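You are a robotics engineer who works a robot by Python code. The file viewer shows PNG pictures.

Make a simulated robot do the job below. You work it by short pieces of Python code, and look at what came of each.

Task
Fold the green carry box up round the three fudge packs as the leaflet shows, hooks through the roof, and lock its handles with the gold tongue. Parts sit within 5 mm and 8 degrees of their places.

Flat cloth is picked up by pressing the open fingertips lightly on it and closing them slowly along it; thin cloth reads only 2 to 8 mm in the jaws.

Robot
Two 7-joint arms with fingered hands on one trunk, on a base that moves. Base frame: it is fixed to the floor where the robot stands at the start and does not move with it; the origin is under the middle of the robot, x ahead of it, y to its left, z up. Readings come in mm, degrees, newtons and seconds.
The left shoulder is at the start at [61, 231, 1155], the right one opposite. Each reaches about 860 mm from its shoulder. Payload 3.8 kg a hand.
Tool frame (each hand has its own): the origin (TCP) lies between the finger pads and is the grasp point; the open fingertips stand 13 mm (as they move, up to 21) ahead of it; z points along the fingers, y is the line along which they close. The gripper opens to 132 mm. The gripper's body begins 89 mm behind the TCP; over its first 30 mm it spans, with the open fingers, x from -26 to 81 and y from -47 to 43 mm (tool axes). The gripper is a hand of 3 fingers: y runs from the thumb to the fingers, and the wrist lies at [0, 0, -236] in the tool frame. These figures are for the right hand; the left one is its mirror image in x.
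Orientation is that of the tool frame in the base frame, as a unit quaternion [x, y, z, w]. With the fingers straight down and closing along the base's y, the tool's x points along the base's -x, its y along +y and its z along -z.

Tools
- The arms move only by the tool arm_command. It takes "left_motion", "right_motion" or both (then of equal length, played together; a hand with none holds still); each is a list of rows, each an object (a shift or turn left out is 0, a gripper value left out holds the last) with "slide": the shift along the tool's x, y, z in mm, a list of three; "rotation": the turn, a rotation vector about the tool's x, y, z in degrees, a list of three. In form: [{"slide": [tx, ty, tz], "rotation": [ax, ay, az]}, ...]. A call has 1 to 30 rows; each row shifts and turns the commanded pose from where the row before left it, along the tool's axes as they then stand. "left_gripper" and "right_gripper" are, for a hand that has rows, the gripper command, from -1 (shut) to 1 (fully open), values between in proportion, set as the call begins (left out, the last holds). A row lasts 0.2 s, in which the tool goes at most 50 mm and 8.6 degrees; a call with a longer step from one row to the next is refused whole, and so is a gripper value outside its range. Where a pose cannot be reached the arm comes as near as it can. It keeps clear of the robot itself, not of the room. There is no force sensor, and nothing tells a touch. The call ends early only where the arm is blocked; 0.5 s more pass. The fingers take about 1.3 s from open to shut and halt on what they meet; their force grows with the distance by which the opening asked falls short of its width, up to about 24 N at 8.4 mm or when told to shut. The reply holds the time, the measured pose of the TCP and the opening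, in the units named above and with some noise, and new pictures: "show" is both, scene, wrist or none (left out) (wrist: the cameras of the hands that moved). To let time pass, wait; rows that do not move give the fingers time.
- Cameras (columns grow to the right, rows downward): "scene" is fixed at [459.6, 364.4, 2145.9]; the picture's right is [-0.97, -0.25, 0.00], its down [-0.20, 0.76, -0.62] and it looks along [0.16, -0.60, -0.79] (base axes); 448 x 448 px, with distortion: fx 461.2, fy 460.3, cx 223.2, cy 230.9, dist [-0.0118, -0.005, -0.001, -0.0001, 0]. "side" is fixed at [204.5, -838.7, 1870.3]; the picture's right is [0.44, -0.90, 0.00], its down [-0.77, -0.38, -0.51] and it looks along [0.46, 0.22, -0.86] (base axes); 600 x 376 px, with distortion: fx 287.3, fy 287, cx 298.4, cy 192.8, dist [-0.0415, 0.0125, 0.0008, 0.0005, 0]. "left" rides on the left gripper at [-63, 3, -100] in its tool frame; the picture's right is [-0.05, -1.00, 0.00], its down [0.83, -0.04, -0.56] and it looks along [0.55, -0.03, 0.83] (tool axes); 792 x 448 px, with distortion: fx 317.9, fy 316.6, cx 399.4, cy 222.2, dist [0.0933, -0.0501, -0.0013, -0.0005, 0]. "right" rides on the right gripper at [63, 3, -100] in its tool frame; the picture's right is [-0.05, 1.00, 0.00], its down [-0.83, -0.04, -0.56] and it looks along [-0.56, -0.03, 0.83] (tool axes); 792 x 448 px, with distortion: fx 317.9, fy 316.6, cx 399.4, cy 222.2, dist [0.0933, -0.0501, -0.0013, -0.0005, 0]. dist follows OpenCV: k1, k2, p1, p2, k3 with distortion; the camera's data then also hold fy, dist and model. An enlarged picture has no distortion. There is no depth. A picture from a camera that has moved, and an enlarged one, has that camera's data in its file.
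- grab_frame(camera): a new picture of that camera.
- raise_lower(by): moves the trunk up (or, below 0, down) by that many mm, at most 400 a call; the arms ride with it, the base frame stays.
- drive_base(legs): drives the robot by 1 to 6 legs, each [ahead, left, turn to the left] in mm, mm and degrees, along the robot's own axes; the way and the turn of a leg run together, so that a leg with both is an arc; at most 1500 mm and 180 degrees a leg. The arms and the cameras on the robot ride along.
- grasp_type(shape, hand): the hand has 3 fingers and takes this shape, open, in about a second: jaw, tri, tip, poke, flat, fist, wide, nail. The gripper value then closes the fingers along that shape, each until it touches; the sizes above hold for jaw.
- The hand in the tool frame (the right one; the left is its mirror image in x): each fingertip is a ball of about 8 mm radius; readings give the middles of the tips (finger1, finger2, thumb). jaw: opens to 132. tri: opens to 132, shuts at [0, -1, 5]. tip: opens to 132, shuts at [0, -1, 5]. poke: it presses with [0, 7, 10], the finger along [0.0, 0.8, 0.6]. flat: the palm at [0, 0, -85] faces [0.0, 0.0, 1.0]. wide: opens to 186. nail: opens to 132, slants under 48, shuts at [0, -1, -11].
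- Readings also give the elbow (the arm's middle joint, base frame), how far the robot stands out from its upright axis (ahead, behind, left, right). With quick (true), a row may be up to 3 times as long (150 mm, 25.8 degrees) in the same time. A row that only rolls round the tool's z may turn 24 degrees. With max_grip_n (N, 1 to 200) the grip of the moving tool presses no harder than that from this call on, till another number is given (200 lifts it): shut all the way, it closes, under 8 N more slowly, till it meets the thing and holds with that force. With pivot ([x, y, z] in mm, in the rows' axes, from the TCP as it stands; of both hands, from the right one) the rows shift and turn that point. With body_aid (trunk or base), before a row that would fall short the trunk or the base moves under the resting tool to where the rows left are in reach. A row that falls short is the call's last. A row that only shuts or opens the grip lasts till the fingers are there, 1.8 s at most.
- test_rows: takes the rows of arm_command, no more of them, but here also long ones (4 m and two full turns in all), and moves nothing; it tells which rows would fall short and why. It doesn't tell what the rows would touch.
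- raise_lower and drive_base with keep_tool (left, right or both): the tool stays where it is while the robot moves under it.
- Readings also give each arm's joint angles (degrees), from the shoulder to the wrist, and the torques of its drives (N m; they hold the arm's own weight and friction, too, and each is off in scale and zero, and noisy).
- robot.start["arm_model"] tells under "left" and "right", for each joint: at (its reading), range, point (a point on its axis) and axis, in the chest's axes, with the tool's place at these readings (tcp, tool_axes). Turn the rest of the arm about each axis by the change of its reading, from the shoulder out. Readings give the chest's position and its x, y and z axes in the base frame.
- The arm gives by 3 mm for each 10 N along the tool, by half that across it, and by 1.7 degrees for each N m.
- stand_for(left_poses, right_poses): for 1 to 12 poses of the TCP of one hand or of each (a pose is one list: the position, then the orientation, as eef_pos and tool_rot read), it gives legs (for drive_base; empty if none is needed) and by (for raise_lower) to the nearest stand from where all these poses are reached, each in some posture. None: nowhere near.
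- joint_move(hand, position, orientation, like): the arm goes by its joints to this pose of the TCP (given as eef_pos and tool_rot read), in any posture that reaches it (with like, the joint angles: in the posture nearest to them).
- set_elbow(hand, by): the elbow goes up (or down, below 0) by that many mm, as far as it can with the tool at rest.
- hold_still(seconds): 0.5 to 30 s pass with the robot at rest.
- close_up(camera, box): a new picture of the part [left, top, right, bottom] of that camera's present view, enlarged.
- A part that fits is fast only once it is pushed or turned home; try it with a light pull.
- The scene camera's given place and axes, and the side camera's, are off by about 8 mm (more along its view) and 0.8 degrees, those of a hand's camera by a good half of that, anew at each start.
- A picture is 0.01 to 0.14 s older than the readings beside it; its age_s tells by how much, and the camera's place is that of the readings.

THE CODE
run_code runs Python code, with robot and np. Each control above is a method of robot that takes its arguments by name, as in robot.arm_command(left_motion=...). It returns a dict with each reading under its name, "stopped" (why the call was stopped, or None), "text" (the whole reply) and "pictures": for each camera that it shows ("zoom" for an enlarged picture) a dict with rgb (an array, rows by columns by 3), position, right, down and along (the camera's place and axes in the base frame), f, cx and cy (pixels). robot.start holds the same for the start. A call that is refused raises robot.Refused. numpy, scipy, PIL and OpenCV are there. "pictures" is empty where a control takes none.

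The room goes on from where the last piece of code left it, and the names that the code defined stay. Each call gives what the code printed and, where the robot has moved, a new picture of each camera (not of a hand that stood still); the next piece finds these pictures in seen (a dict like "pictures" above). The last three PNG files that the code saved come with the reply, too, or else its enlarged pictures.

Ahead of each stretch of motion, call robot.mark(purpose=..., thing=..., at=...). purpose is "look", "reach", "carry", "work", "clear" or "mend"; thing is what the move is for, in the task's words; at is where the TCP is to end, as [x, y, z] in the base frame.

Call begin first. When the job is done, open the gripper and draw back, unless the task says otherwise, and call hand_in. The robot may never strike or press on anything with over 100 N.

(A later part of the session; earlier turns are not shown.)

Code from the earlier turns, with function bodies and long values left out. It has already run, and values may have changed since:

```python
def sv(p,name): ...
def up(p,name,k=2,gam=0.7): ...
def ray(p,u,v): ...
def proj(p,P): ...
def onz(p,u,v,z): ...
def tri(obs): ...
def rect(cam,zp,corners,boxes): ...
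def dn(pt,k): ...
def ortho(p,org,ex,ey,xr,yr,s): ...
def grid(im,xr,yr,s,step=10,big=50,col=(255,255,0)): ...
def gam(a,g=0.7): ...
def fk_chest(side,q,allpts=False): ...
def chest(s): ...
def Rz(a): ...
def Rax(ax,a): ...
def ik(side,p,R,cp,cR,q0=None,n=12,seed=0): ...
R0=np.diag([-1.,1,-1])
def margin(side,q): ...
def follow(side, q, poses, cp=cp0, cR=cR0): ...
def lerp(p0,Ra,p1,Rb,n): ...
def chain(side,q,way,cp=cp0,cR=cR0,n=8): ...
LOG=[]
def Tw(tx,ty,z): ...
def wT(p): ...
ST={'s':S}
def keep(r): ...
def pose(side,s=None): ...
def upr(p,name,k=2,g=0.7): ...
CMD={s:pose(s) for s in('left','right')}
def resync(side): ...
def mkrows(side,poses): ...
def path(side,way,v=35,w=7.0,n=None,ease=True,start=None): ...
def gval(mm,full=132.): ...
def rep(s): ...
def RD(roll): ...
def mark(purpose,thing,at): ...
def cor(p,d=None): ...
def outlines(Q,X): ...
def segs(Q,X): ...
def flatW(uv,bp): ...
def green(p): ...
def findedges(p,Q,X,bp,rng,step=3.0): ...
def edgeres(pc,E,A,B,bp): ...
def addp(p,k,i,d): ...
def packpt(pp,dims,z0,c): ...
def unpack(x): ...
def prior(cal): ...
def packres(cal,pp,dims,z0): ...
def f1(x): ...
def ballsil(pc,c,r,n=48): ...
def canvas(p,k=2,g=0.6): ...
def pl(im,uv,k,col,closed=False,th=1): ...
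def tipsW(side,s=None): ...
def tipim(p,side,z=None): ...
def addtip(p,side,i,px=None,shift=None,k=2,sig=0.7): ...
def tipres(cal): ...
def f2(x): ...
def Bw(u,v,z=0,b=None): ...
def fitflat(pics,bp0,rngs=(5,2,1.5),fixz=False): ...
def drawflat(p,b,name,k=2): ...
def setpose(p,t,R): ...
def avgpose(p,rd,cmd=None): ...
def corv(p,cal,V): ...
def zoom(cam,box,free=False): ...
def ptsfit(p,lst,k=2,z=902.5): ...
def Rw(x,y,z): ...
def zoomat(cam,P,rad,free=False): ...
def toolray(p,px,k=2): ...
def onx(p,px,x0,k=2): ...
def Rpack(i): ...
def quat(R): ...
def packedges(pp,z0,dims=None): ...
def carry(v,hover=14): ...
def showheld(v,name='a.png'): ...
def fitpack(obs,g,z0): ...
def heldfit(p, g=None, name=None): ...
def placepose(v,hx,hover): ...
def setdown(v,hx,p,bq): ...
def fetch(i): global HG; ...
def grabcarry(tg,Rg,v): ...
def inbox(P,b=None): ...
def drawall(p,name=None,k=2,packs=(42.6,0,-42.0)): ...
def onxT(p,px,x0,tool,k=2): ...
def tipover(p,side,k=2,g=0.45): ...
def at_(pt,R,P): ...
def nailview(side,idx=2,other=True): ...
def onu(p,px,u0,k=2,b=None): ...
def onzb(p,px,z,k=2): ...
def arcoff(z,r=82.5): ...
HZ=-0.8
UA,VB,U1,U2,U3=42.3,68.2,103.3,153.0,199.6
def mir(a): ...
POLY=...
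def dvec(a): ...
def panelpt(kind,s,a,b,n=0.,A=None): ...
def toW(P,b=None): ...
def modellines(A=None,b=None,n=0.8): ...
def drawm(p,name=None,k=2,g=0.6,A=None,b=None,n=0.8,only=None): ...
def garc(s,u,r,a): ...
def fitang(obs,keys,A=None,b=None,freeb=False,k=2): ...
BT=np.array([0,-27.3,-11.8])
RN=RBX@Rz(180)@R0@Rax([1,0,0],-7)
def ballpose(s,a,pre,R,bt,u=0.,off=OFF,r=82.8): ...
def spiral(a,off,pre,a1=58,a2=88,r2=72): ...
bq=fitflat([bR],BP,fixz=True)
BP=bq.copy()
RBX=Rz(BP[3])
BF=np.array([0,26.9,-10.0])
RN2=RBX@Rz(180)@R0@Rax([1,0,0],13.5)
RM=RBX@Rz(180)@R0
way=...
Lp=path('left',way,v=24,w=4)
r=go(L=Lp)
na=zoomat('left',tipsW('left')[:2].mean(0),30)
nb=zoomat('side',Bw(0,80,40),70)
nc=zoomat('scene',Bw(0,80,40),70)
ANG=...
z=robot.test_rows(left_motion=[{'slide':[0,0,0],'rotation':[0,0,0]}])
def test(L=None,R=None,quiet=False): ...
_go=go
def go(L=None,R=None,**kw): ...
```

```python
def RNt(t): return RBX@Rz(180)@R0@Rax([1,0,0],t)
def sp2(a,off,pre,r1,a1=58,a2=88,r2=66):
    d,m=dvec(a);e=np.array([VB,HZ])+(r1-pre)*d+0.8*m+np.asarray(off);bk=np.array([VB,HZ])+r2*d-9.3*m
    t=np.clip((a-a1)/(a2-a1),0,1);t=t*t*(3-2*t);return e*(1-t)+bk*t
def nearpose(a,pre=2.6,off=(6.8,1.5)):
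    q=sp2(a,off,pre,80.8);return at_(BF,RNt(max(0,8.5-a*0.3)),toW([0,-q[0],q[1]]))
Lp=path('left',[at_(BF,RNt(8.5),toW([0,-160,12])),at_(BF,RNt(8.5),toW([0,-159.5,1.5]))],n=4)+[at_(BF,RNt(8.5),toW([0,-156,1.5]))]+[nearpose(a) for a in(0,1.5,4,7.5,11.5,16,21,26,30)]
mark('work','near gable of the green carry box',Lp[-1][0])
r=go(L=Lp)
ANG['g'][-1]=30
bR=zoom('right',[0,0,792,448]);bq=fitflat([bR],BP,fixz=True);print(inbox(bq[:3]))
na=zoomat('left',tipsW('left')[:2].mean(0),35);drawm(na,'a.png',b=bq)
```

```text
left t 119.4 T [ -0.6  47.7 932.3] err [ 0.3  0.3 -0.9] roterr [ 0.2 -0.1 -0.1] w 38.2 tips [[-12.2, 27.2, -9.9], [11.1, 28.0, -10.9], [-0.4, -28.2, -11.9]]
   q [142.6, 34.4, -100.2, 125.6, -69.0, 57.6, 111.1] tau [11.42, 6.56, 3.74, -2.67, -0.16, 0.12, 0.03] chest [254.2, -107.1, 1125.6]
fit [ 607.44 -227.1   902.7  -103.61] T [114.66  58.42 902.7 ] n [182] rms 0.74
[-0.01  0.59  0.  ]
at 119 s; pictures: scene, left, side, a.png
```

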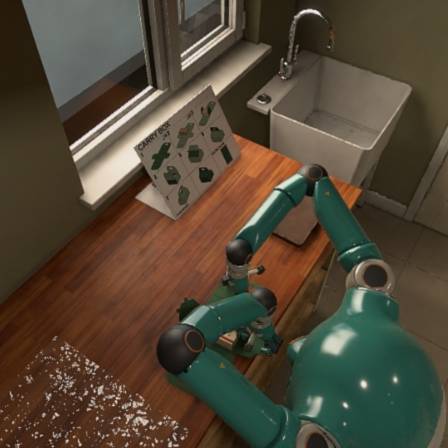

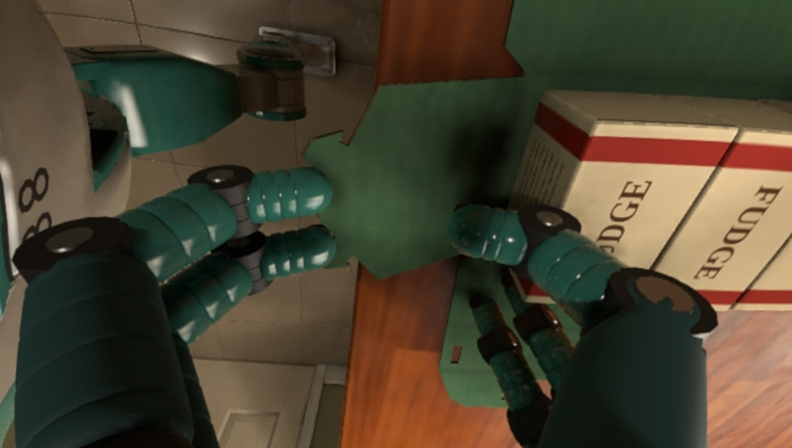

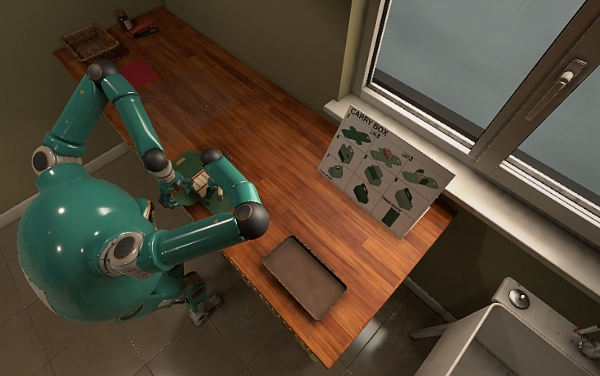

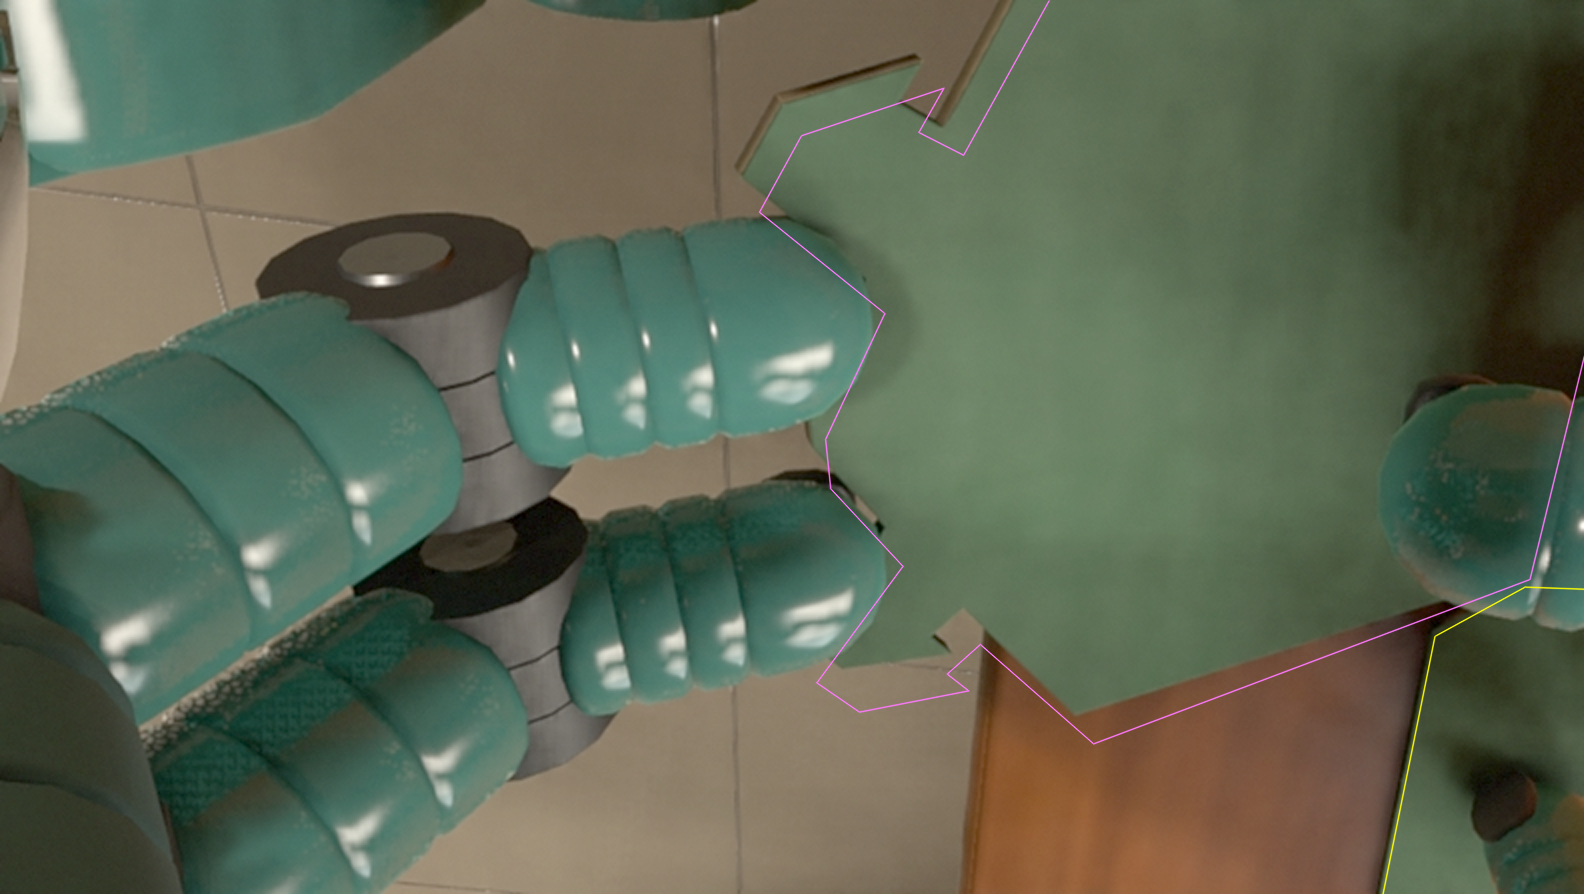

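```python
BP=bq.copy();RBX=Rz(BP[3]);EU,EV=RBX[:,0],RBX[:,1]
ANG,_=fitang([(na,(742,174),'gable',-1,-21.5,153.9,.8),(na,(783,103),'gable',-1,-26.4,150.5,.8),(na,(840,667),'gable',-1,26.4,150.5,.8),(na,(1077,715),'gable',-1,41.2,127,.8),(na,(964,610),'gable',-1,23.2,138.9,.8)],[('g',-1)])
a0=ANG['g'][-1];cb=inbox(CMD['left'][0]+CMD['left'][1]@BF);d,m=dvec(a0);tip=np.array([VB,HZ])+80.8*d+0.8*m
off=np.array([-cb[1],cb[2]])-tip+0.4*d;print(cb,tip,off)
Lp=[nearpose(a0+1,2.6,off)]+[nearpose(a,2.8,off) for a in np.r_[np.linspace(a0+1,92,15)[1:],95,97]]
mark('work','near gable of the green carry box',Lp[-1][0])
r=go(L=Lp)
ANG['g'][-1]=96
bR=zoom('right',[0,0,792,448]);bq=fitflat([bR],BP,fixz=True);print(inbox(bq[:3]))
na=zoomat('left',tipsW('left')[:2].mean(0),50);drawm(na,'a.png',b=bq)
```

```text
{('g', -1): np.float64(25.9)} db [0. 0. 0.] 0.0 res mm [-0.5  0.3 -0.5  0.2 -0.2  0.3 -0.2  0.2 -0.5  0.1]
[   0.16 -142.91   40.49] [140.56  35.16] [2.71 5.51]
left t 123.3 T [ 72.6  53.7 958.9] err [ 0.2 -0.8  0.4] roterr [-0.2 -0.  -0. ] w 37.8 tips [[-11.9, 27.2, -11.0], [10.9, 27.0, -10.5], [-0.4, -28.2, -11.9]]
   q [139.7, 38.7, -99.9, 113.9, -64.6, 64.7, 95.3] tau [11.96, 6.14, 4.77, -2.55, -0.03, -0.11, 0.04] chest [254.1, -107.1, 1125.9]
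fit [ 607.15 -227.07  902.7  -103.45] T [114.39  58.35 902.7 ] n [178] rms 0.76
[ 0.04 -0.28  0.  ]
at 123 s; pictures: scene, left, side, a.png
```

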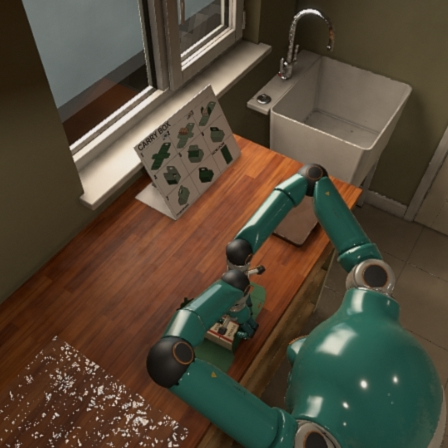

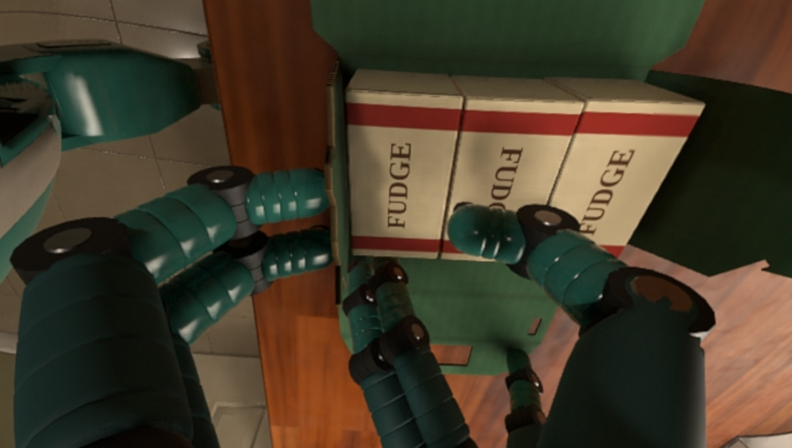

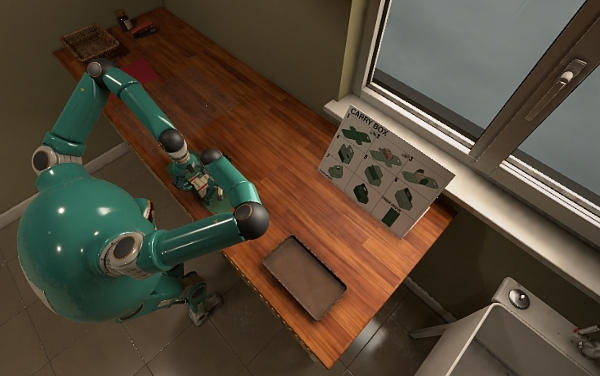

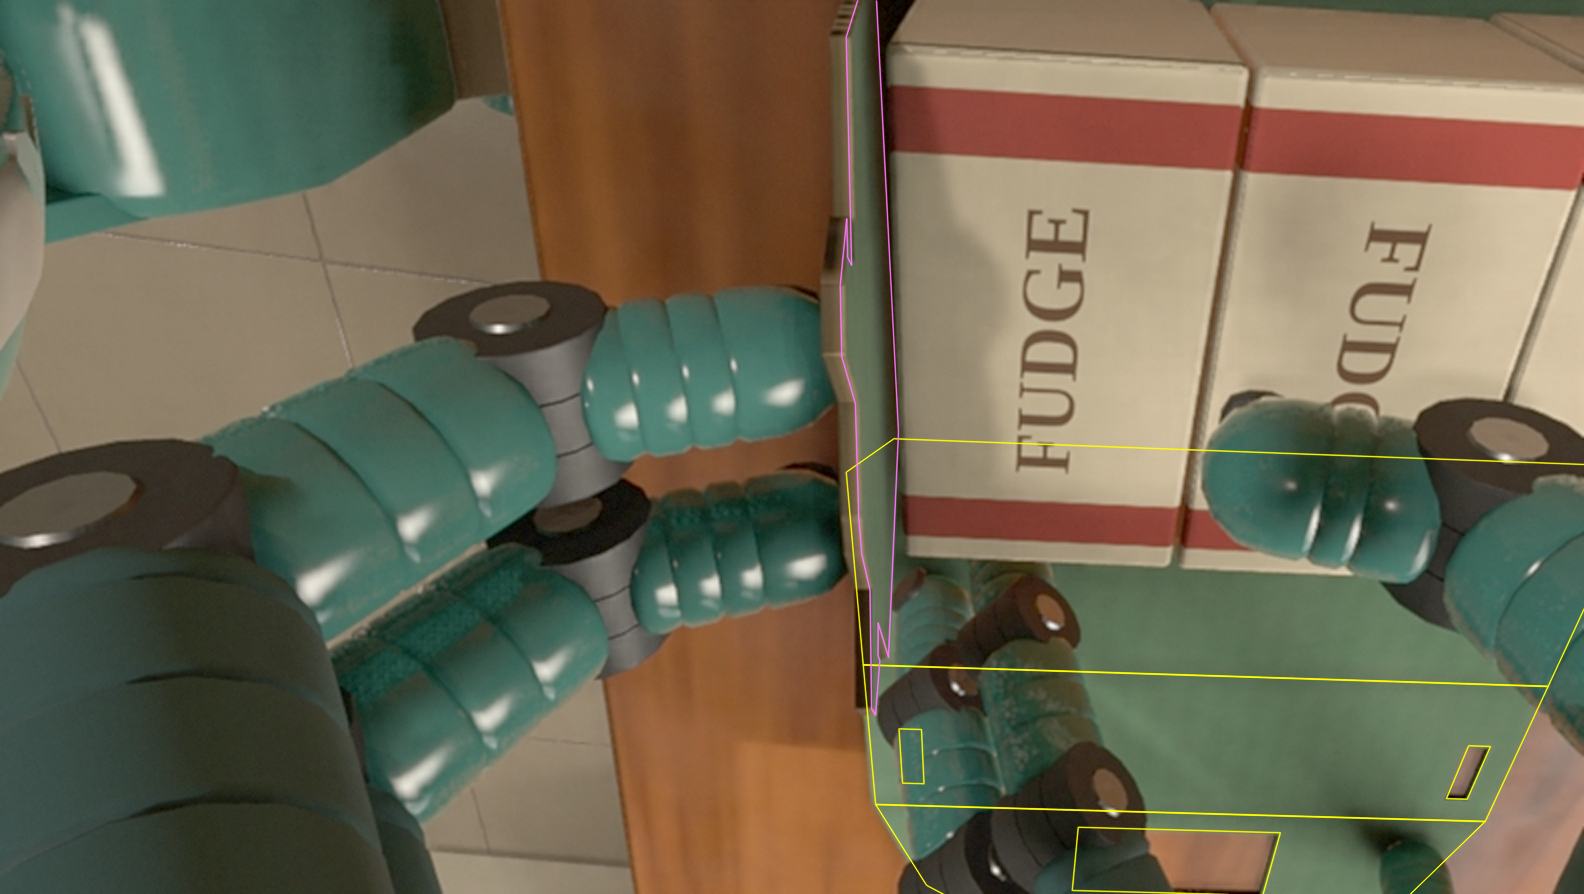

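```python
BP=bq.copy();RBX=Rz(BP[3]);EU,EV=RBX[:,0],RBX[:,1]
RF=RNt(10)
way=[at_(BF,RNt(0),toW([0,-84,72])),at_(BF,RNt(0),toW([-12,-92,100])),at_(BF,RNt(5),toW([-95,-92,85])),at_(BF,RF,toW([-137,-88,30])),at_(BF,RF,toW([-137,-87,7.3]))]
mark('reach','left wall of the green carry box',way[-1][0])
pr,Rr=CMD['right']
r=go(L=path('left',way,v=18,w=4),R=[(pr-[0,0,1.3],Rr)])
print([inbox(x).round(1) for x in tipsW('left')])
ANG['g'][-1]=45
bL=zoom('left',[0,0,792,448]);
na=zoomat('left',tipsW('left')[:2].mean(0),25);drawm(na,'a.png')
nb=zoomat('scene',Bw(-60,0,20),160);drawm(nb,'b.png',3)
```

```text
left t 126.8 T [ 41.8 190.  903.1] err [-0.8  0.9 -1.7] roterr [-0.1  0.  -0. ] w 37.8 tips [[-11.9, 27.2, -11.0], [10.9, 27.0, -10.5], [-0.4, -28.2, -11.9]]
   q [136.5, 57.7, -111.7, 142.4, -95.0, 59.4, 111.5] tau [9.68, 1.99, 3.4, -0.8, -0.16, 0.0, 0.01] chest [253.7, -107.4, 1128.7]
right t 126.8 T [129.7 -58.5 914.2] err [ 1.3 -0.2  5. ] roterr [-0.1 -0.3 -0.3] w 131.8 tips [[12.4, 73.1, 5.0], [-11.8, 74.2, 5.5], [-0.1, -74.5, 4.1]]
   q [115.3, 67.1, -90.4, 123.6, -81.3, 75.2, 117.4] tau [9.67, 2.08, 3.26, -0.63, 0.11, 0.01, -0.05] chest [253.7, -107.4, 1128.7]
[array([-149.9,  -88.2,    6.5]), array([-127.1,  -87.9,    6.1]), array([-138.4,  -33.8,   17. ])]
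at 127 s; pictures: scene, left, side, a.png, b.png
```

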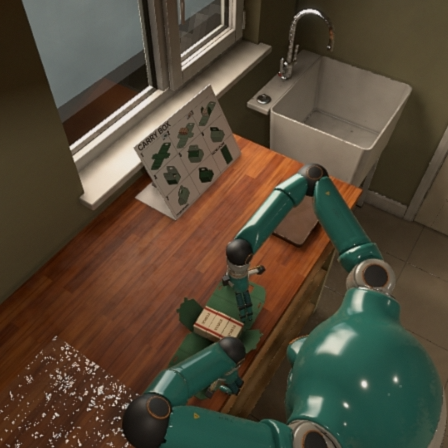

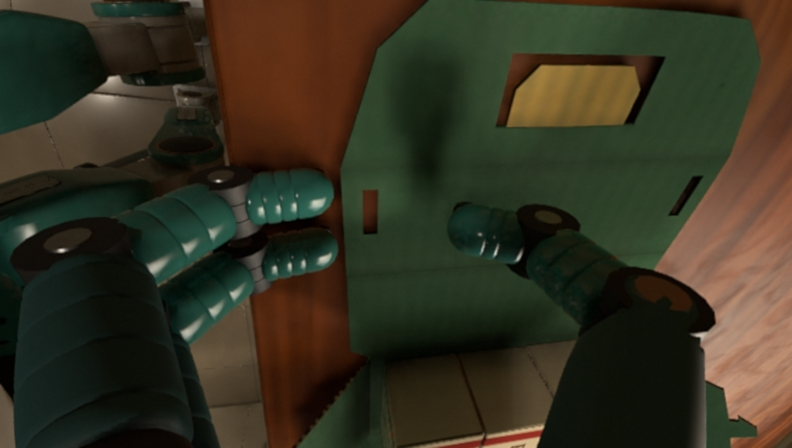

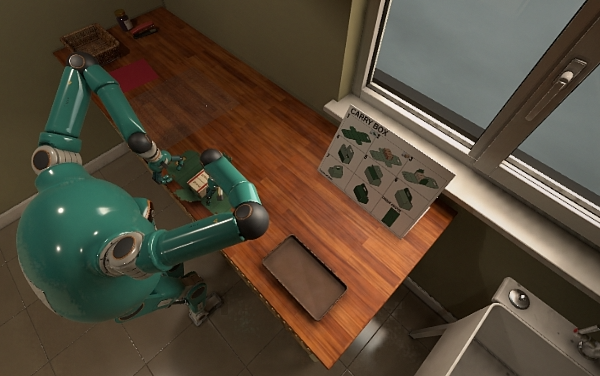

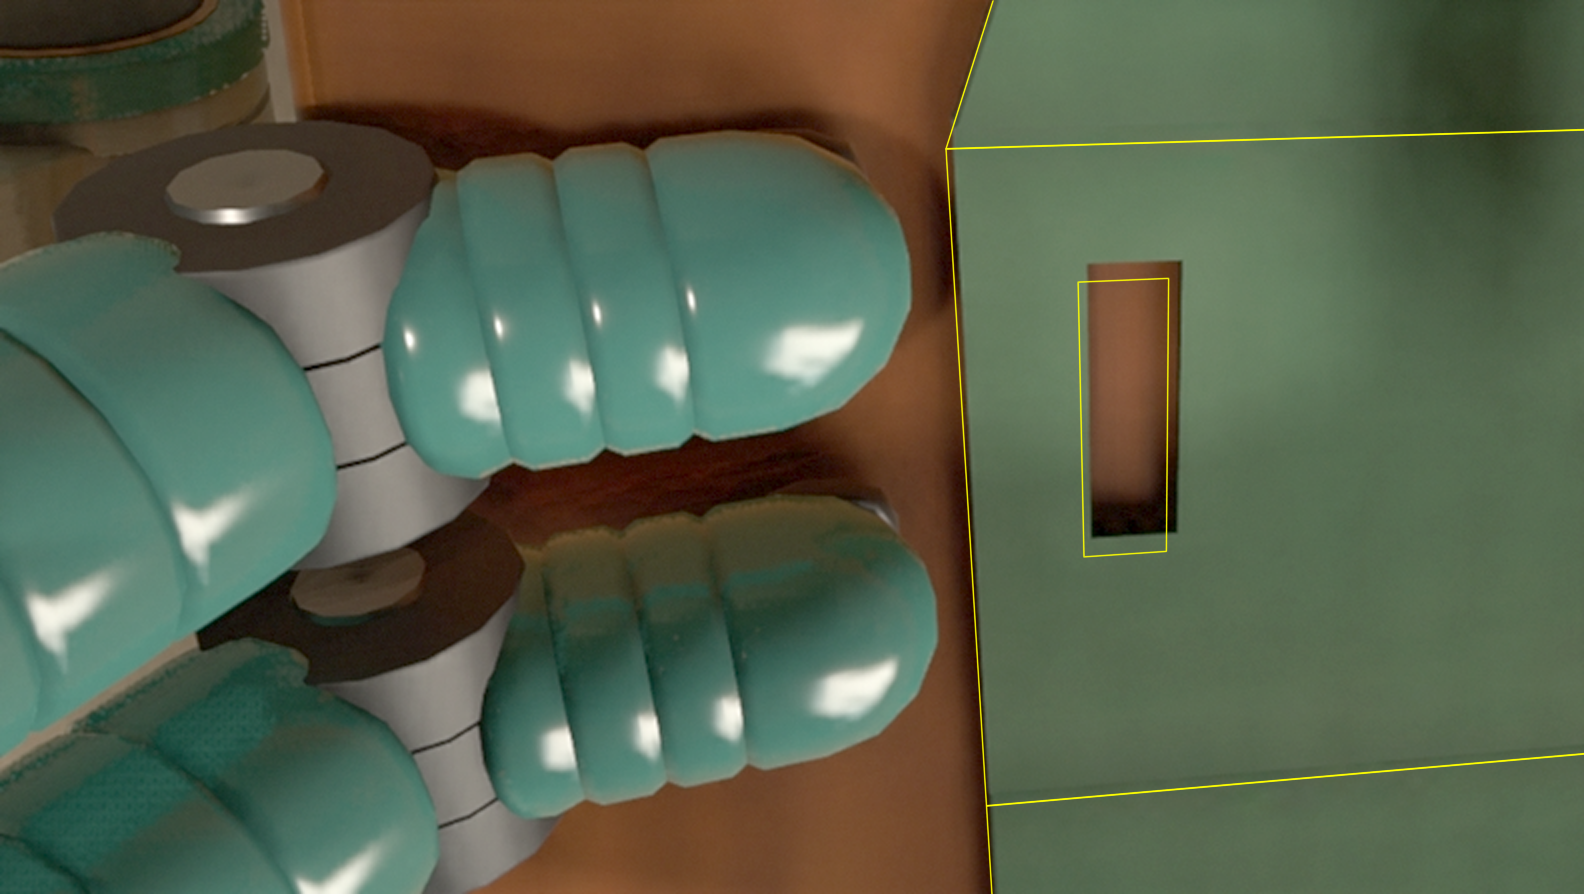

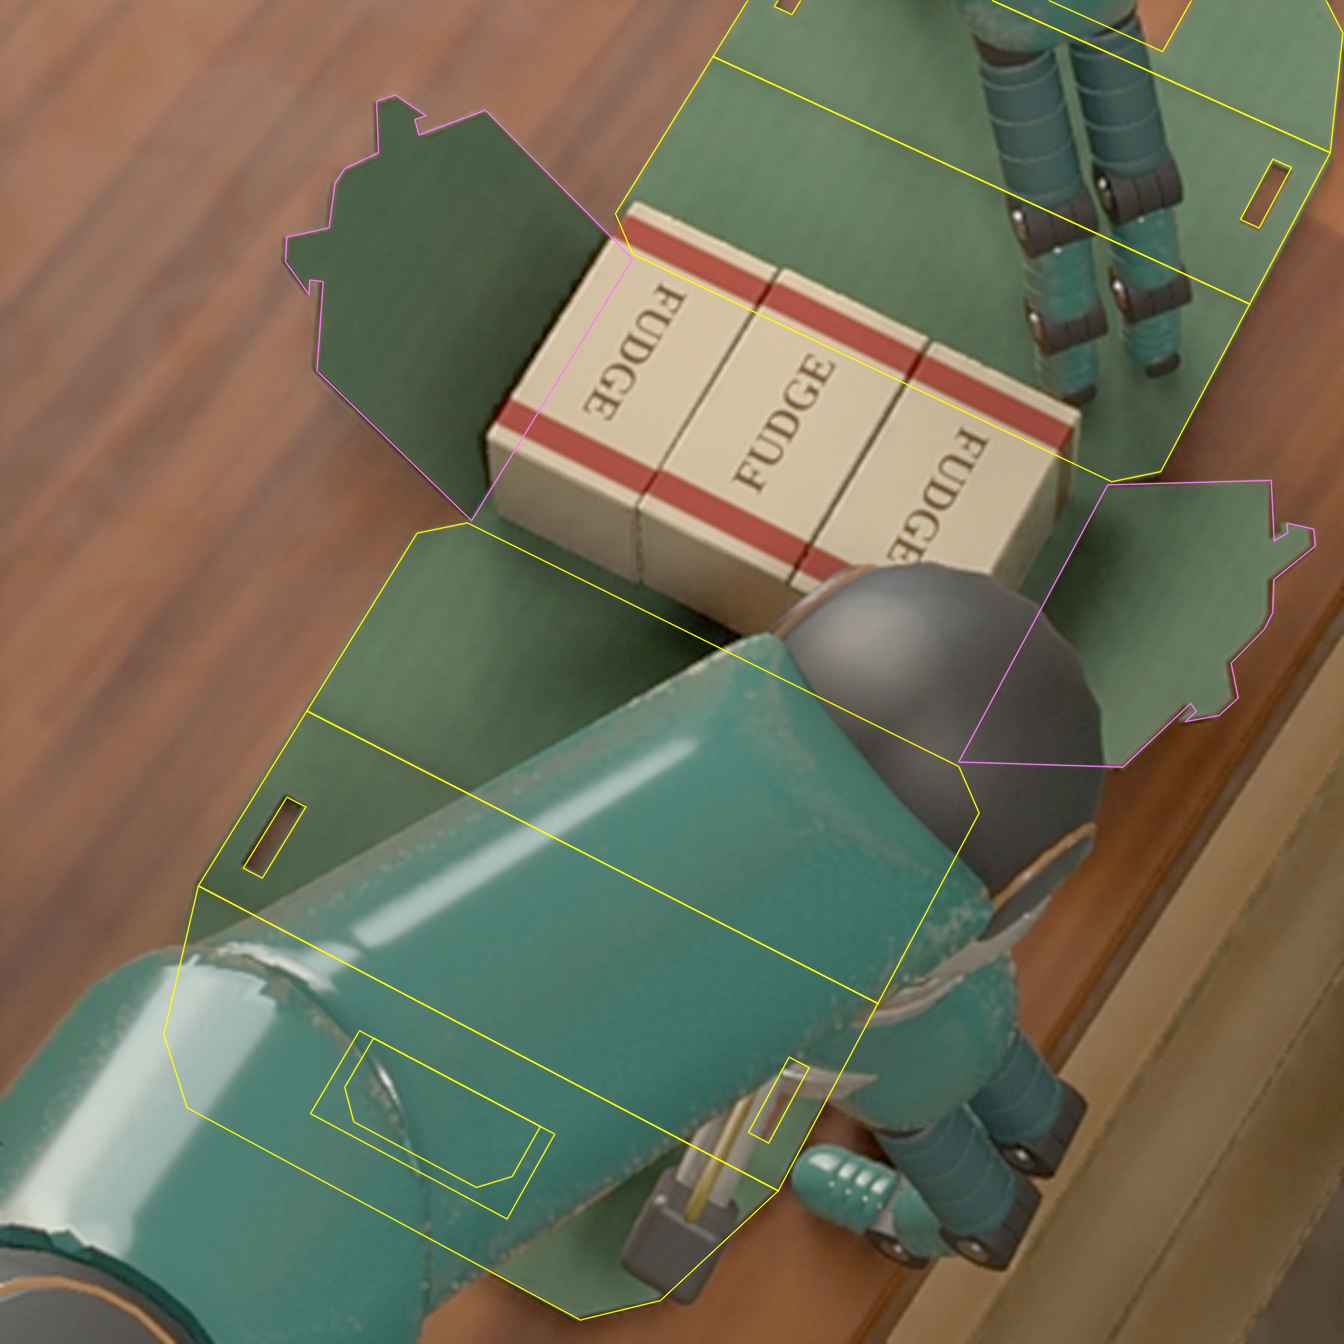

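```python
print(POLY,UA,U1,U2,VB,HZ)
rep('left');rep('right')
p1=zoomat('scene',Bw(0,0,0),230);p2=zoomat('side',Bw(0,0,0),230);p3=zoom('left',[0,0,792,448])
drawm(p1,'a.png',2);drawm(p2,'b.png',2);drawm(p3,'c.png',2)
```

```text
{'gable': [array([[ 41.2,  68.2],
       [ 41.2, 127. ],
       [ 23.2, 138.9],
       [ 25.4, 142.2],
       [ 28.3, 140.2],
       [ 26.4, 150.5],
       [ 21.5, 153.9],
       [ 11.9, 145.6],
       [  2.3, 151. ],
       [ -2.3, 151. ],
       [-11.9, 145.6],
       [-21.5, 153.9],
       [-26.4, 150.5],
       [-28.3, 140.2],
       [-25.4, 142.2],
       [-23.2, 138.9],
       [-41.2, 127. ],
       [-41.2,  68.2]])], 'wall': [array([[ 42.3,  68.2],
       [ 50.5,  77.8],
       [103.3,  77.8],
       [103.3, -77.8],
       [ 50.5, -77.8],
       [ 42.3, -68.2]])], 'roof': [array([[103.3,  77.8],
       [153. ,  77.8],
       [153. , -77.8],
       [103.3, -77.8]]), array([[124.3,  65.4],
       [144.3,  65.4],
       [144.3,  70.7],
       [124.3,  70.7]]), array([[124.3, -65.4],
       [144.3, -65.4],
       [144.3, -70.7],
       [124.3, -70.7]])], 'handle': [array([[153. ,  77.8],
       [187.4,  65.9],
       [199.6,  52. ],
       [199.6, -52. ],
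       [187.4, -65.9],
       [153. , -77.8]])], 'tongue': [array([[165.4,  22.3],
       [178.5,  22.3],
       [184.5,  16.3],
       [184.5, -16.3],
       [178.5, -22.3],
       [165.4, -22.3]])]} 42.3 103.3 153.0 68.2 -0.8
left t 126.8 T [ 41.8 190.  903.1] err [-0.8  0.9 -1.7] roterr [-0.1  0.  -0. ] w 37.8 tips [[-11.9, 27.2, -11.0], [10.9, 27.0, -10.5], [-0.4, -28.2, -11.9]]
   q [136.5, 57.7, -111.7, 142.4, -95.0, 59.4, 111.5] tau [9.68, 1.99, 3.4, -0.8, -0.16, 0.0, 0.01] chest [253.7, -107.4, 1128.7]
right t 126.8 T [129.7 -58.5 914.2] err [ 1.3 -0.2  5. ] roterr [-0.1 -0.3 -0.3] w 131.8 tips [[12.4, 73.1, 5.0], [-11.8, 74.2, 5.5], [-0.1, -74.5, 4.1]]
   q [115.3, 67.1, -90.4, 123.6, -81.3, 75.2, 117.4] tau [9.67, 2.08, 3.26, -0.63, 0.11, 0.01, -0.05] chest [253.7, -107.4, 1128.7]
at 127 s; pictures: a.png, b.png, c.png
```

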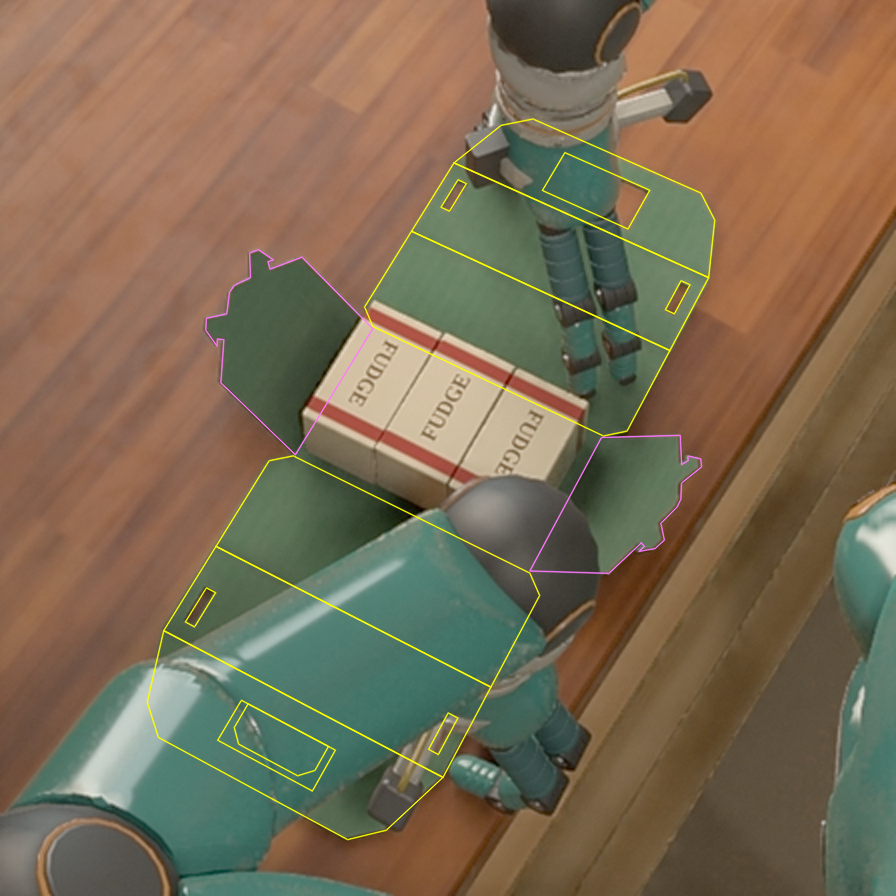

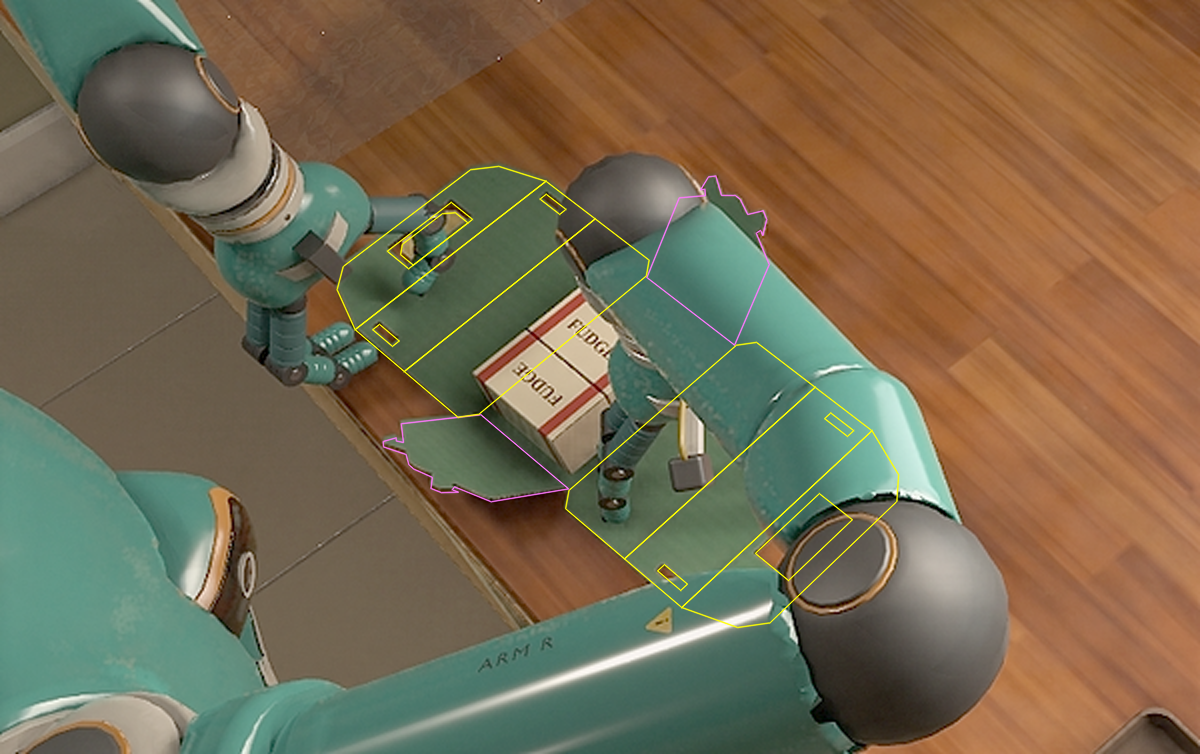

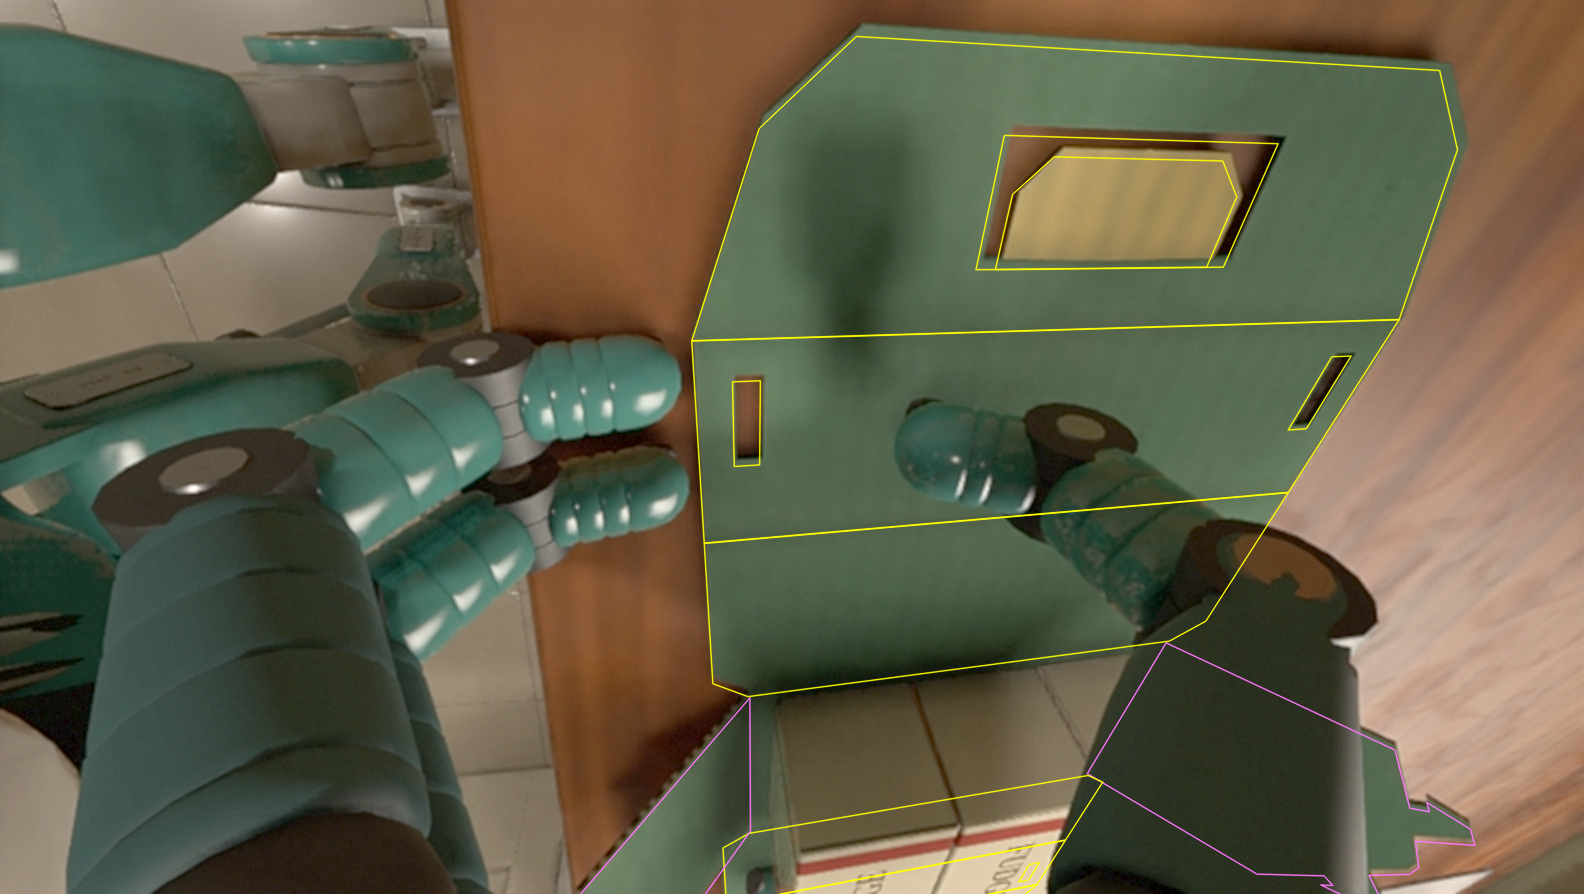

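```python
print(inbox(CMD['left'][0]+CMD['left'][1]@BF), EU,EV)
RF=CMD['left'][1].copy()
def striprot(s,a,p,R,u0=UA):
    """turn pose (p,R) about the base crease of side s by a degrees upward"""
    Q_=Rax(EV,-s*a);o=toW([s*u0,0,HZ])
    return o+Q_@(p-o),Q_@R
P0=at_(BF,RF,toW([-137,-79.0,7.3]))
for a in (10,20,35): print(a,inbox(striprot(-1,a,*P0)[0]+striprot(-1,a,*P0)[1]@BF).round(1))
Lp=path('left',[P0],v=3,ease=False)+[P0]
La=[striprot(-1,a,P0[0]+EV*min(a,10)*0.05,P0[1]) for a in (0.7,1.6,3,5,7.5,10,12)]
Lb=[striprot(-1,a,P0[0]+EV*(0.5+(a-12)/23),P0[1]) for a in (15,19,23,27,31,35)]
print(test(Lp+La+Lb,None))
mark('work','left wall of the green carry box',La[-1][0])
r=go(L=Lp)
print(inbox(tipsW('left')).round(1))
p3=zoom('left',[0,0,792,448]);drawm(p3,'c.png',2)
```

```text
[-137.   -87.     7.3] [-0.23 -0.97 -0.  ] [ 0.97 -0.23  0.  ]
10 [-134.2  -79.    23.6]
20 [-128.5  -79.    39.2]
35 [-115.2  -79.    60.2]
every row is in reach
True
left t 127.7 T [ 51.1 190.  904.3] err [ 0.5  0.2 -0.5] roterr [0. 0. 0.] w 37.8 tips [[-11.9, 27.2, -11.0], [10.9, 27.0, -10.5], [-0.4, -28.2, -11.9]]
   q [136.2, 58.1, -111.8, 140.9, -94.3, 59.4, 109.4] tau [10.06, 1.76, 3.97, -1.27, -0.01, 0.01, -0.09] chest [253.8, -107.4, 1128.7]
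[[-149.   -78.9    7.7]
 [-126.2  -78.6    7.3]
 [-137.5  -24.5   18.2]]
at 128 s; pictures: scene, left, side, c.png
```

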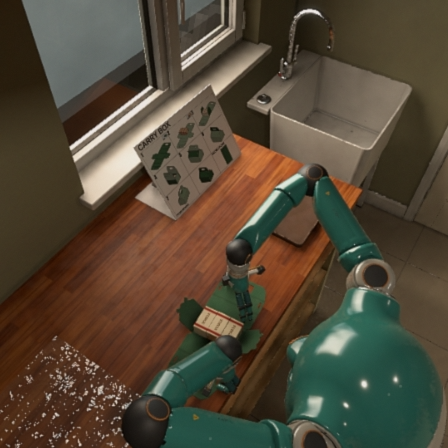

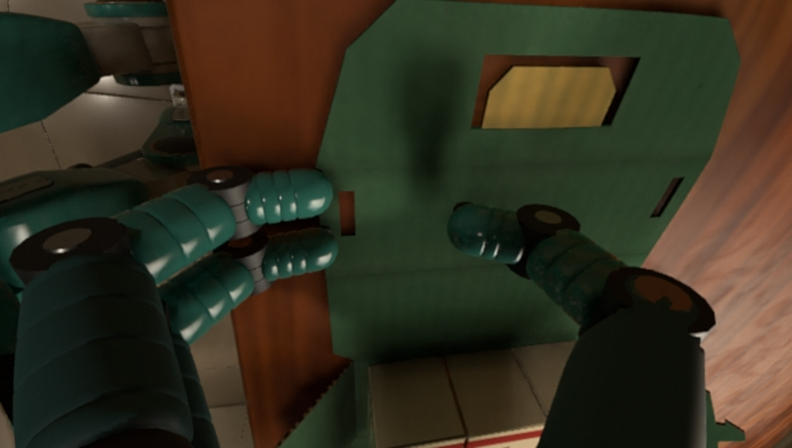

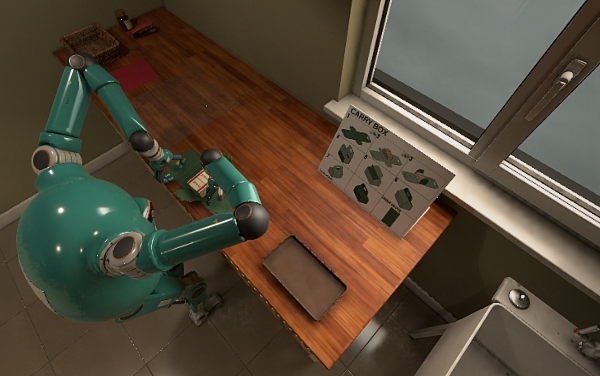

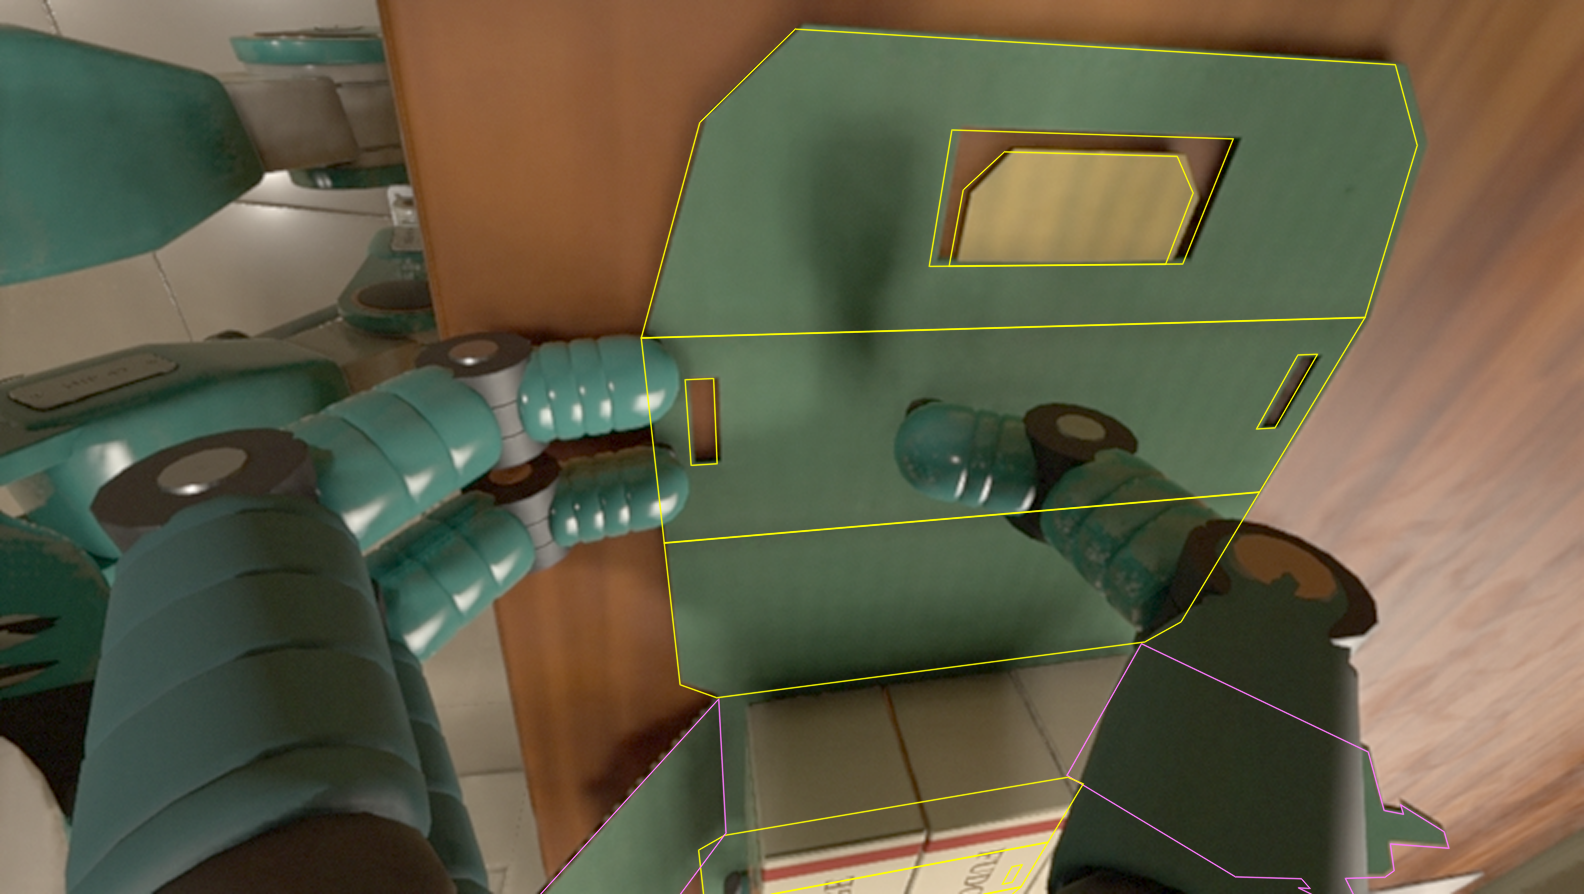

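```python
z1=zoomat('left',toW([-137,-78,3]),28);z2=zoomat('side',toW([-137,-78,3]),40);z3=zoomat('scene',toW([-137,-78,3]),40)
up(z1,'a.png',2,0.5);up(z2,'b.png',2,0.5);up(z3,'c.png',2,0.5)
for l in LOG[-3:]: print(l['time_s'],inbox(l['left_eef_pos']).round(1),l['left_joint torques'],l['left_fingertips'])
print(inbox(CMD['left'][0]))
```

```text
123.3 [  0.6 -42.1  56.2] [11.96, 6.14, 4.77, -2.55, -0.03, -0.11, 0.04] [[-11.9, 27.2, -11.0], [10.9, 27.0, -10.5], [-0.4, -28.2, -11.9]]
126.8 [-138.   -59.5    0.4] [9.68, 1.99, 3.4, -0.8, -0.16, 0.0, 0.01] [[-11.9, 27.2, -11.0], [10.9, 27.0, -10.5], [-0.4, -28.2, -11.9]]
127.7 [-137.1  -50.2    1.6] [10.06, 1.76, 3.97, -1.27, -0.01, 0.01, -0.09] [[-11.9, 27.2, -11.0], [10.9, 27.0, -10.5], [-0.4, -28.2, -11.9]]
[-137.    -50.77    2.12]
at 128 s; pictures: a.png, b.png, c.png
```

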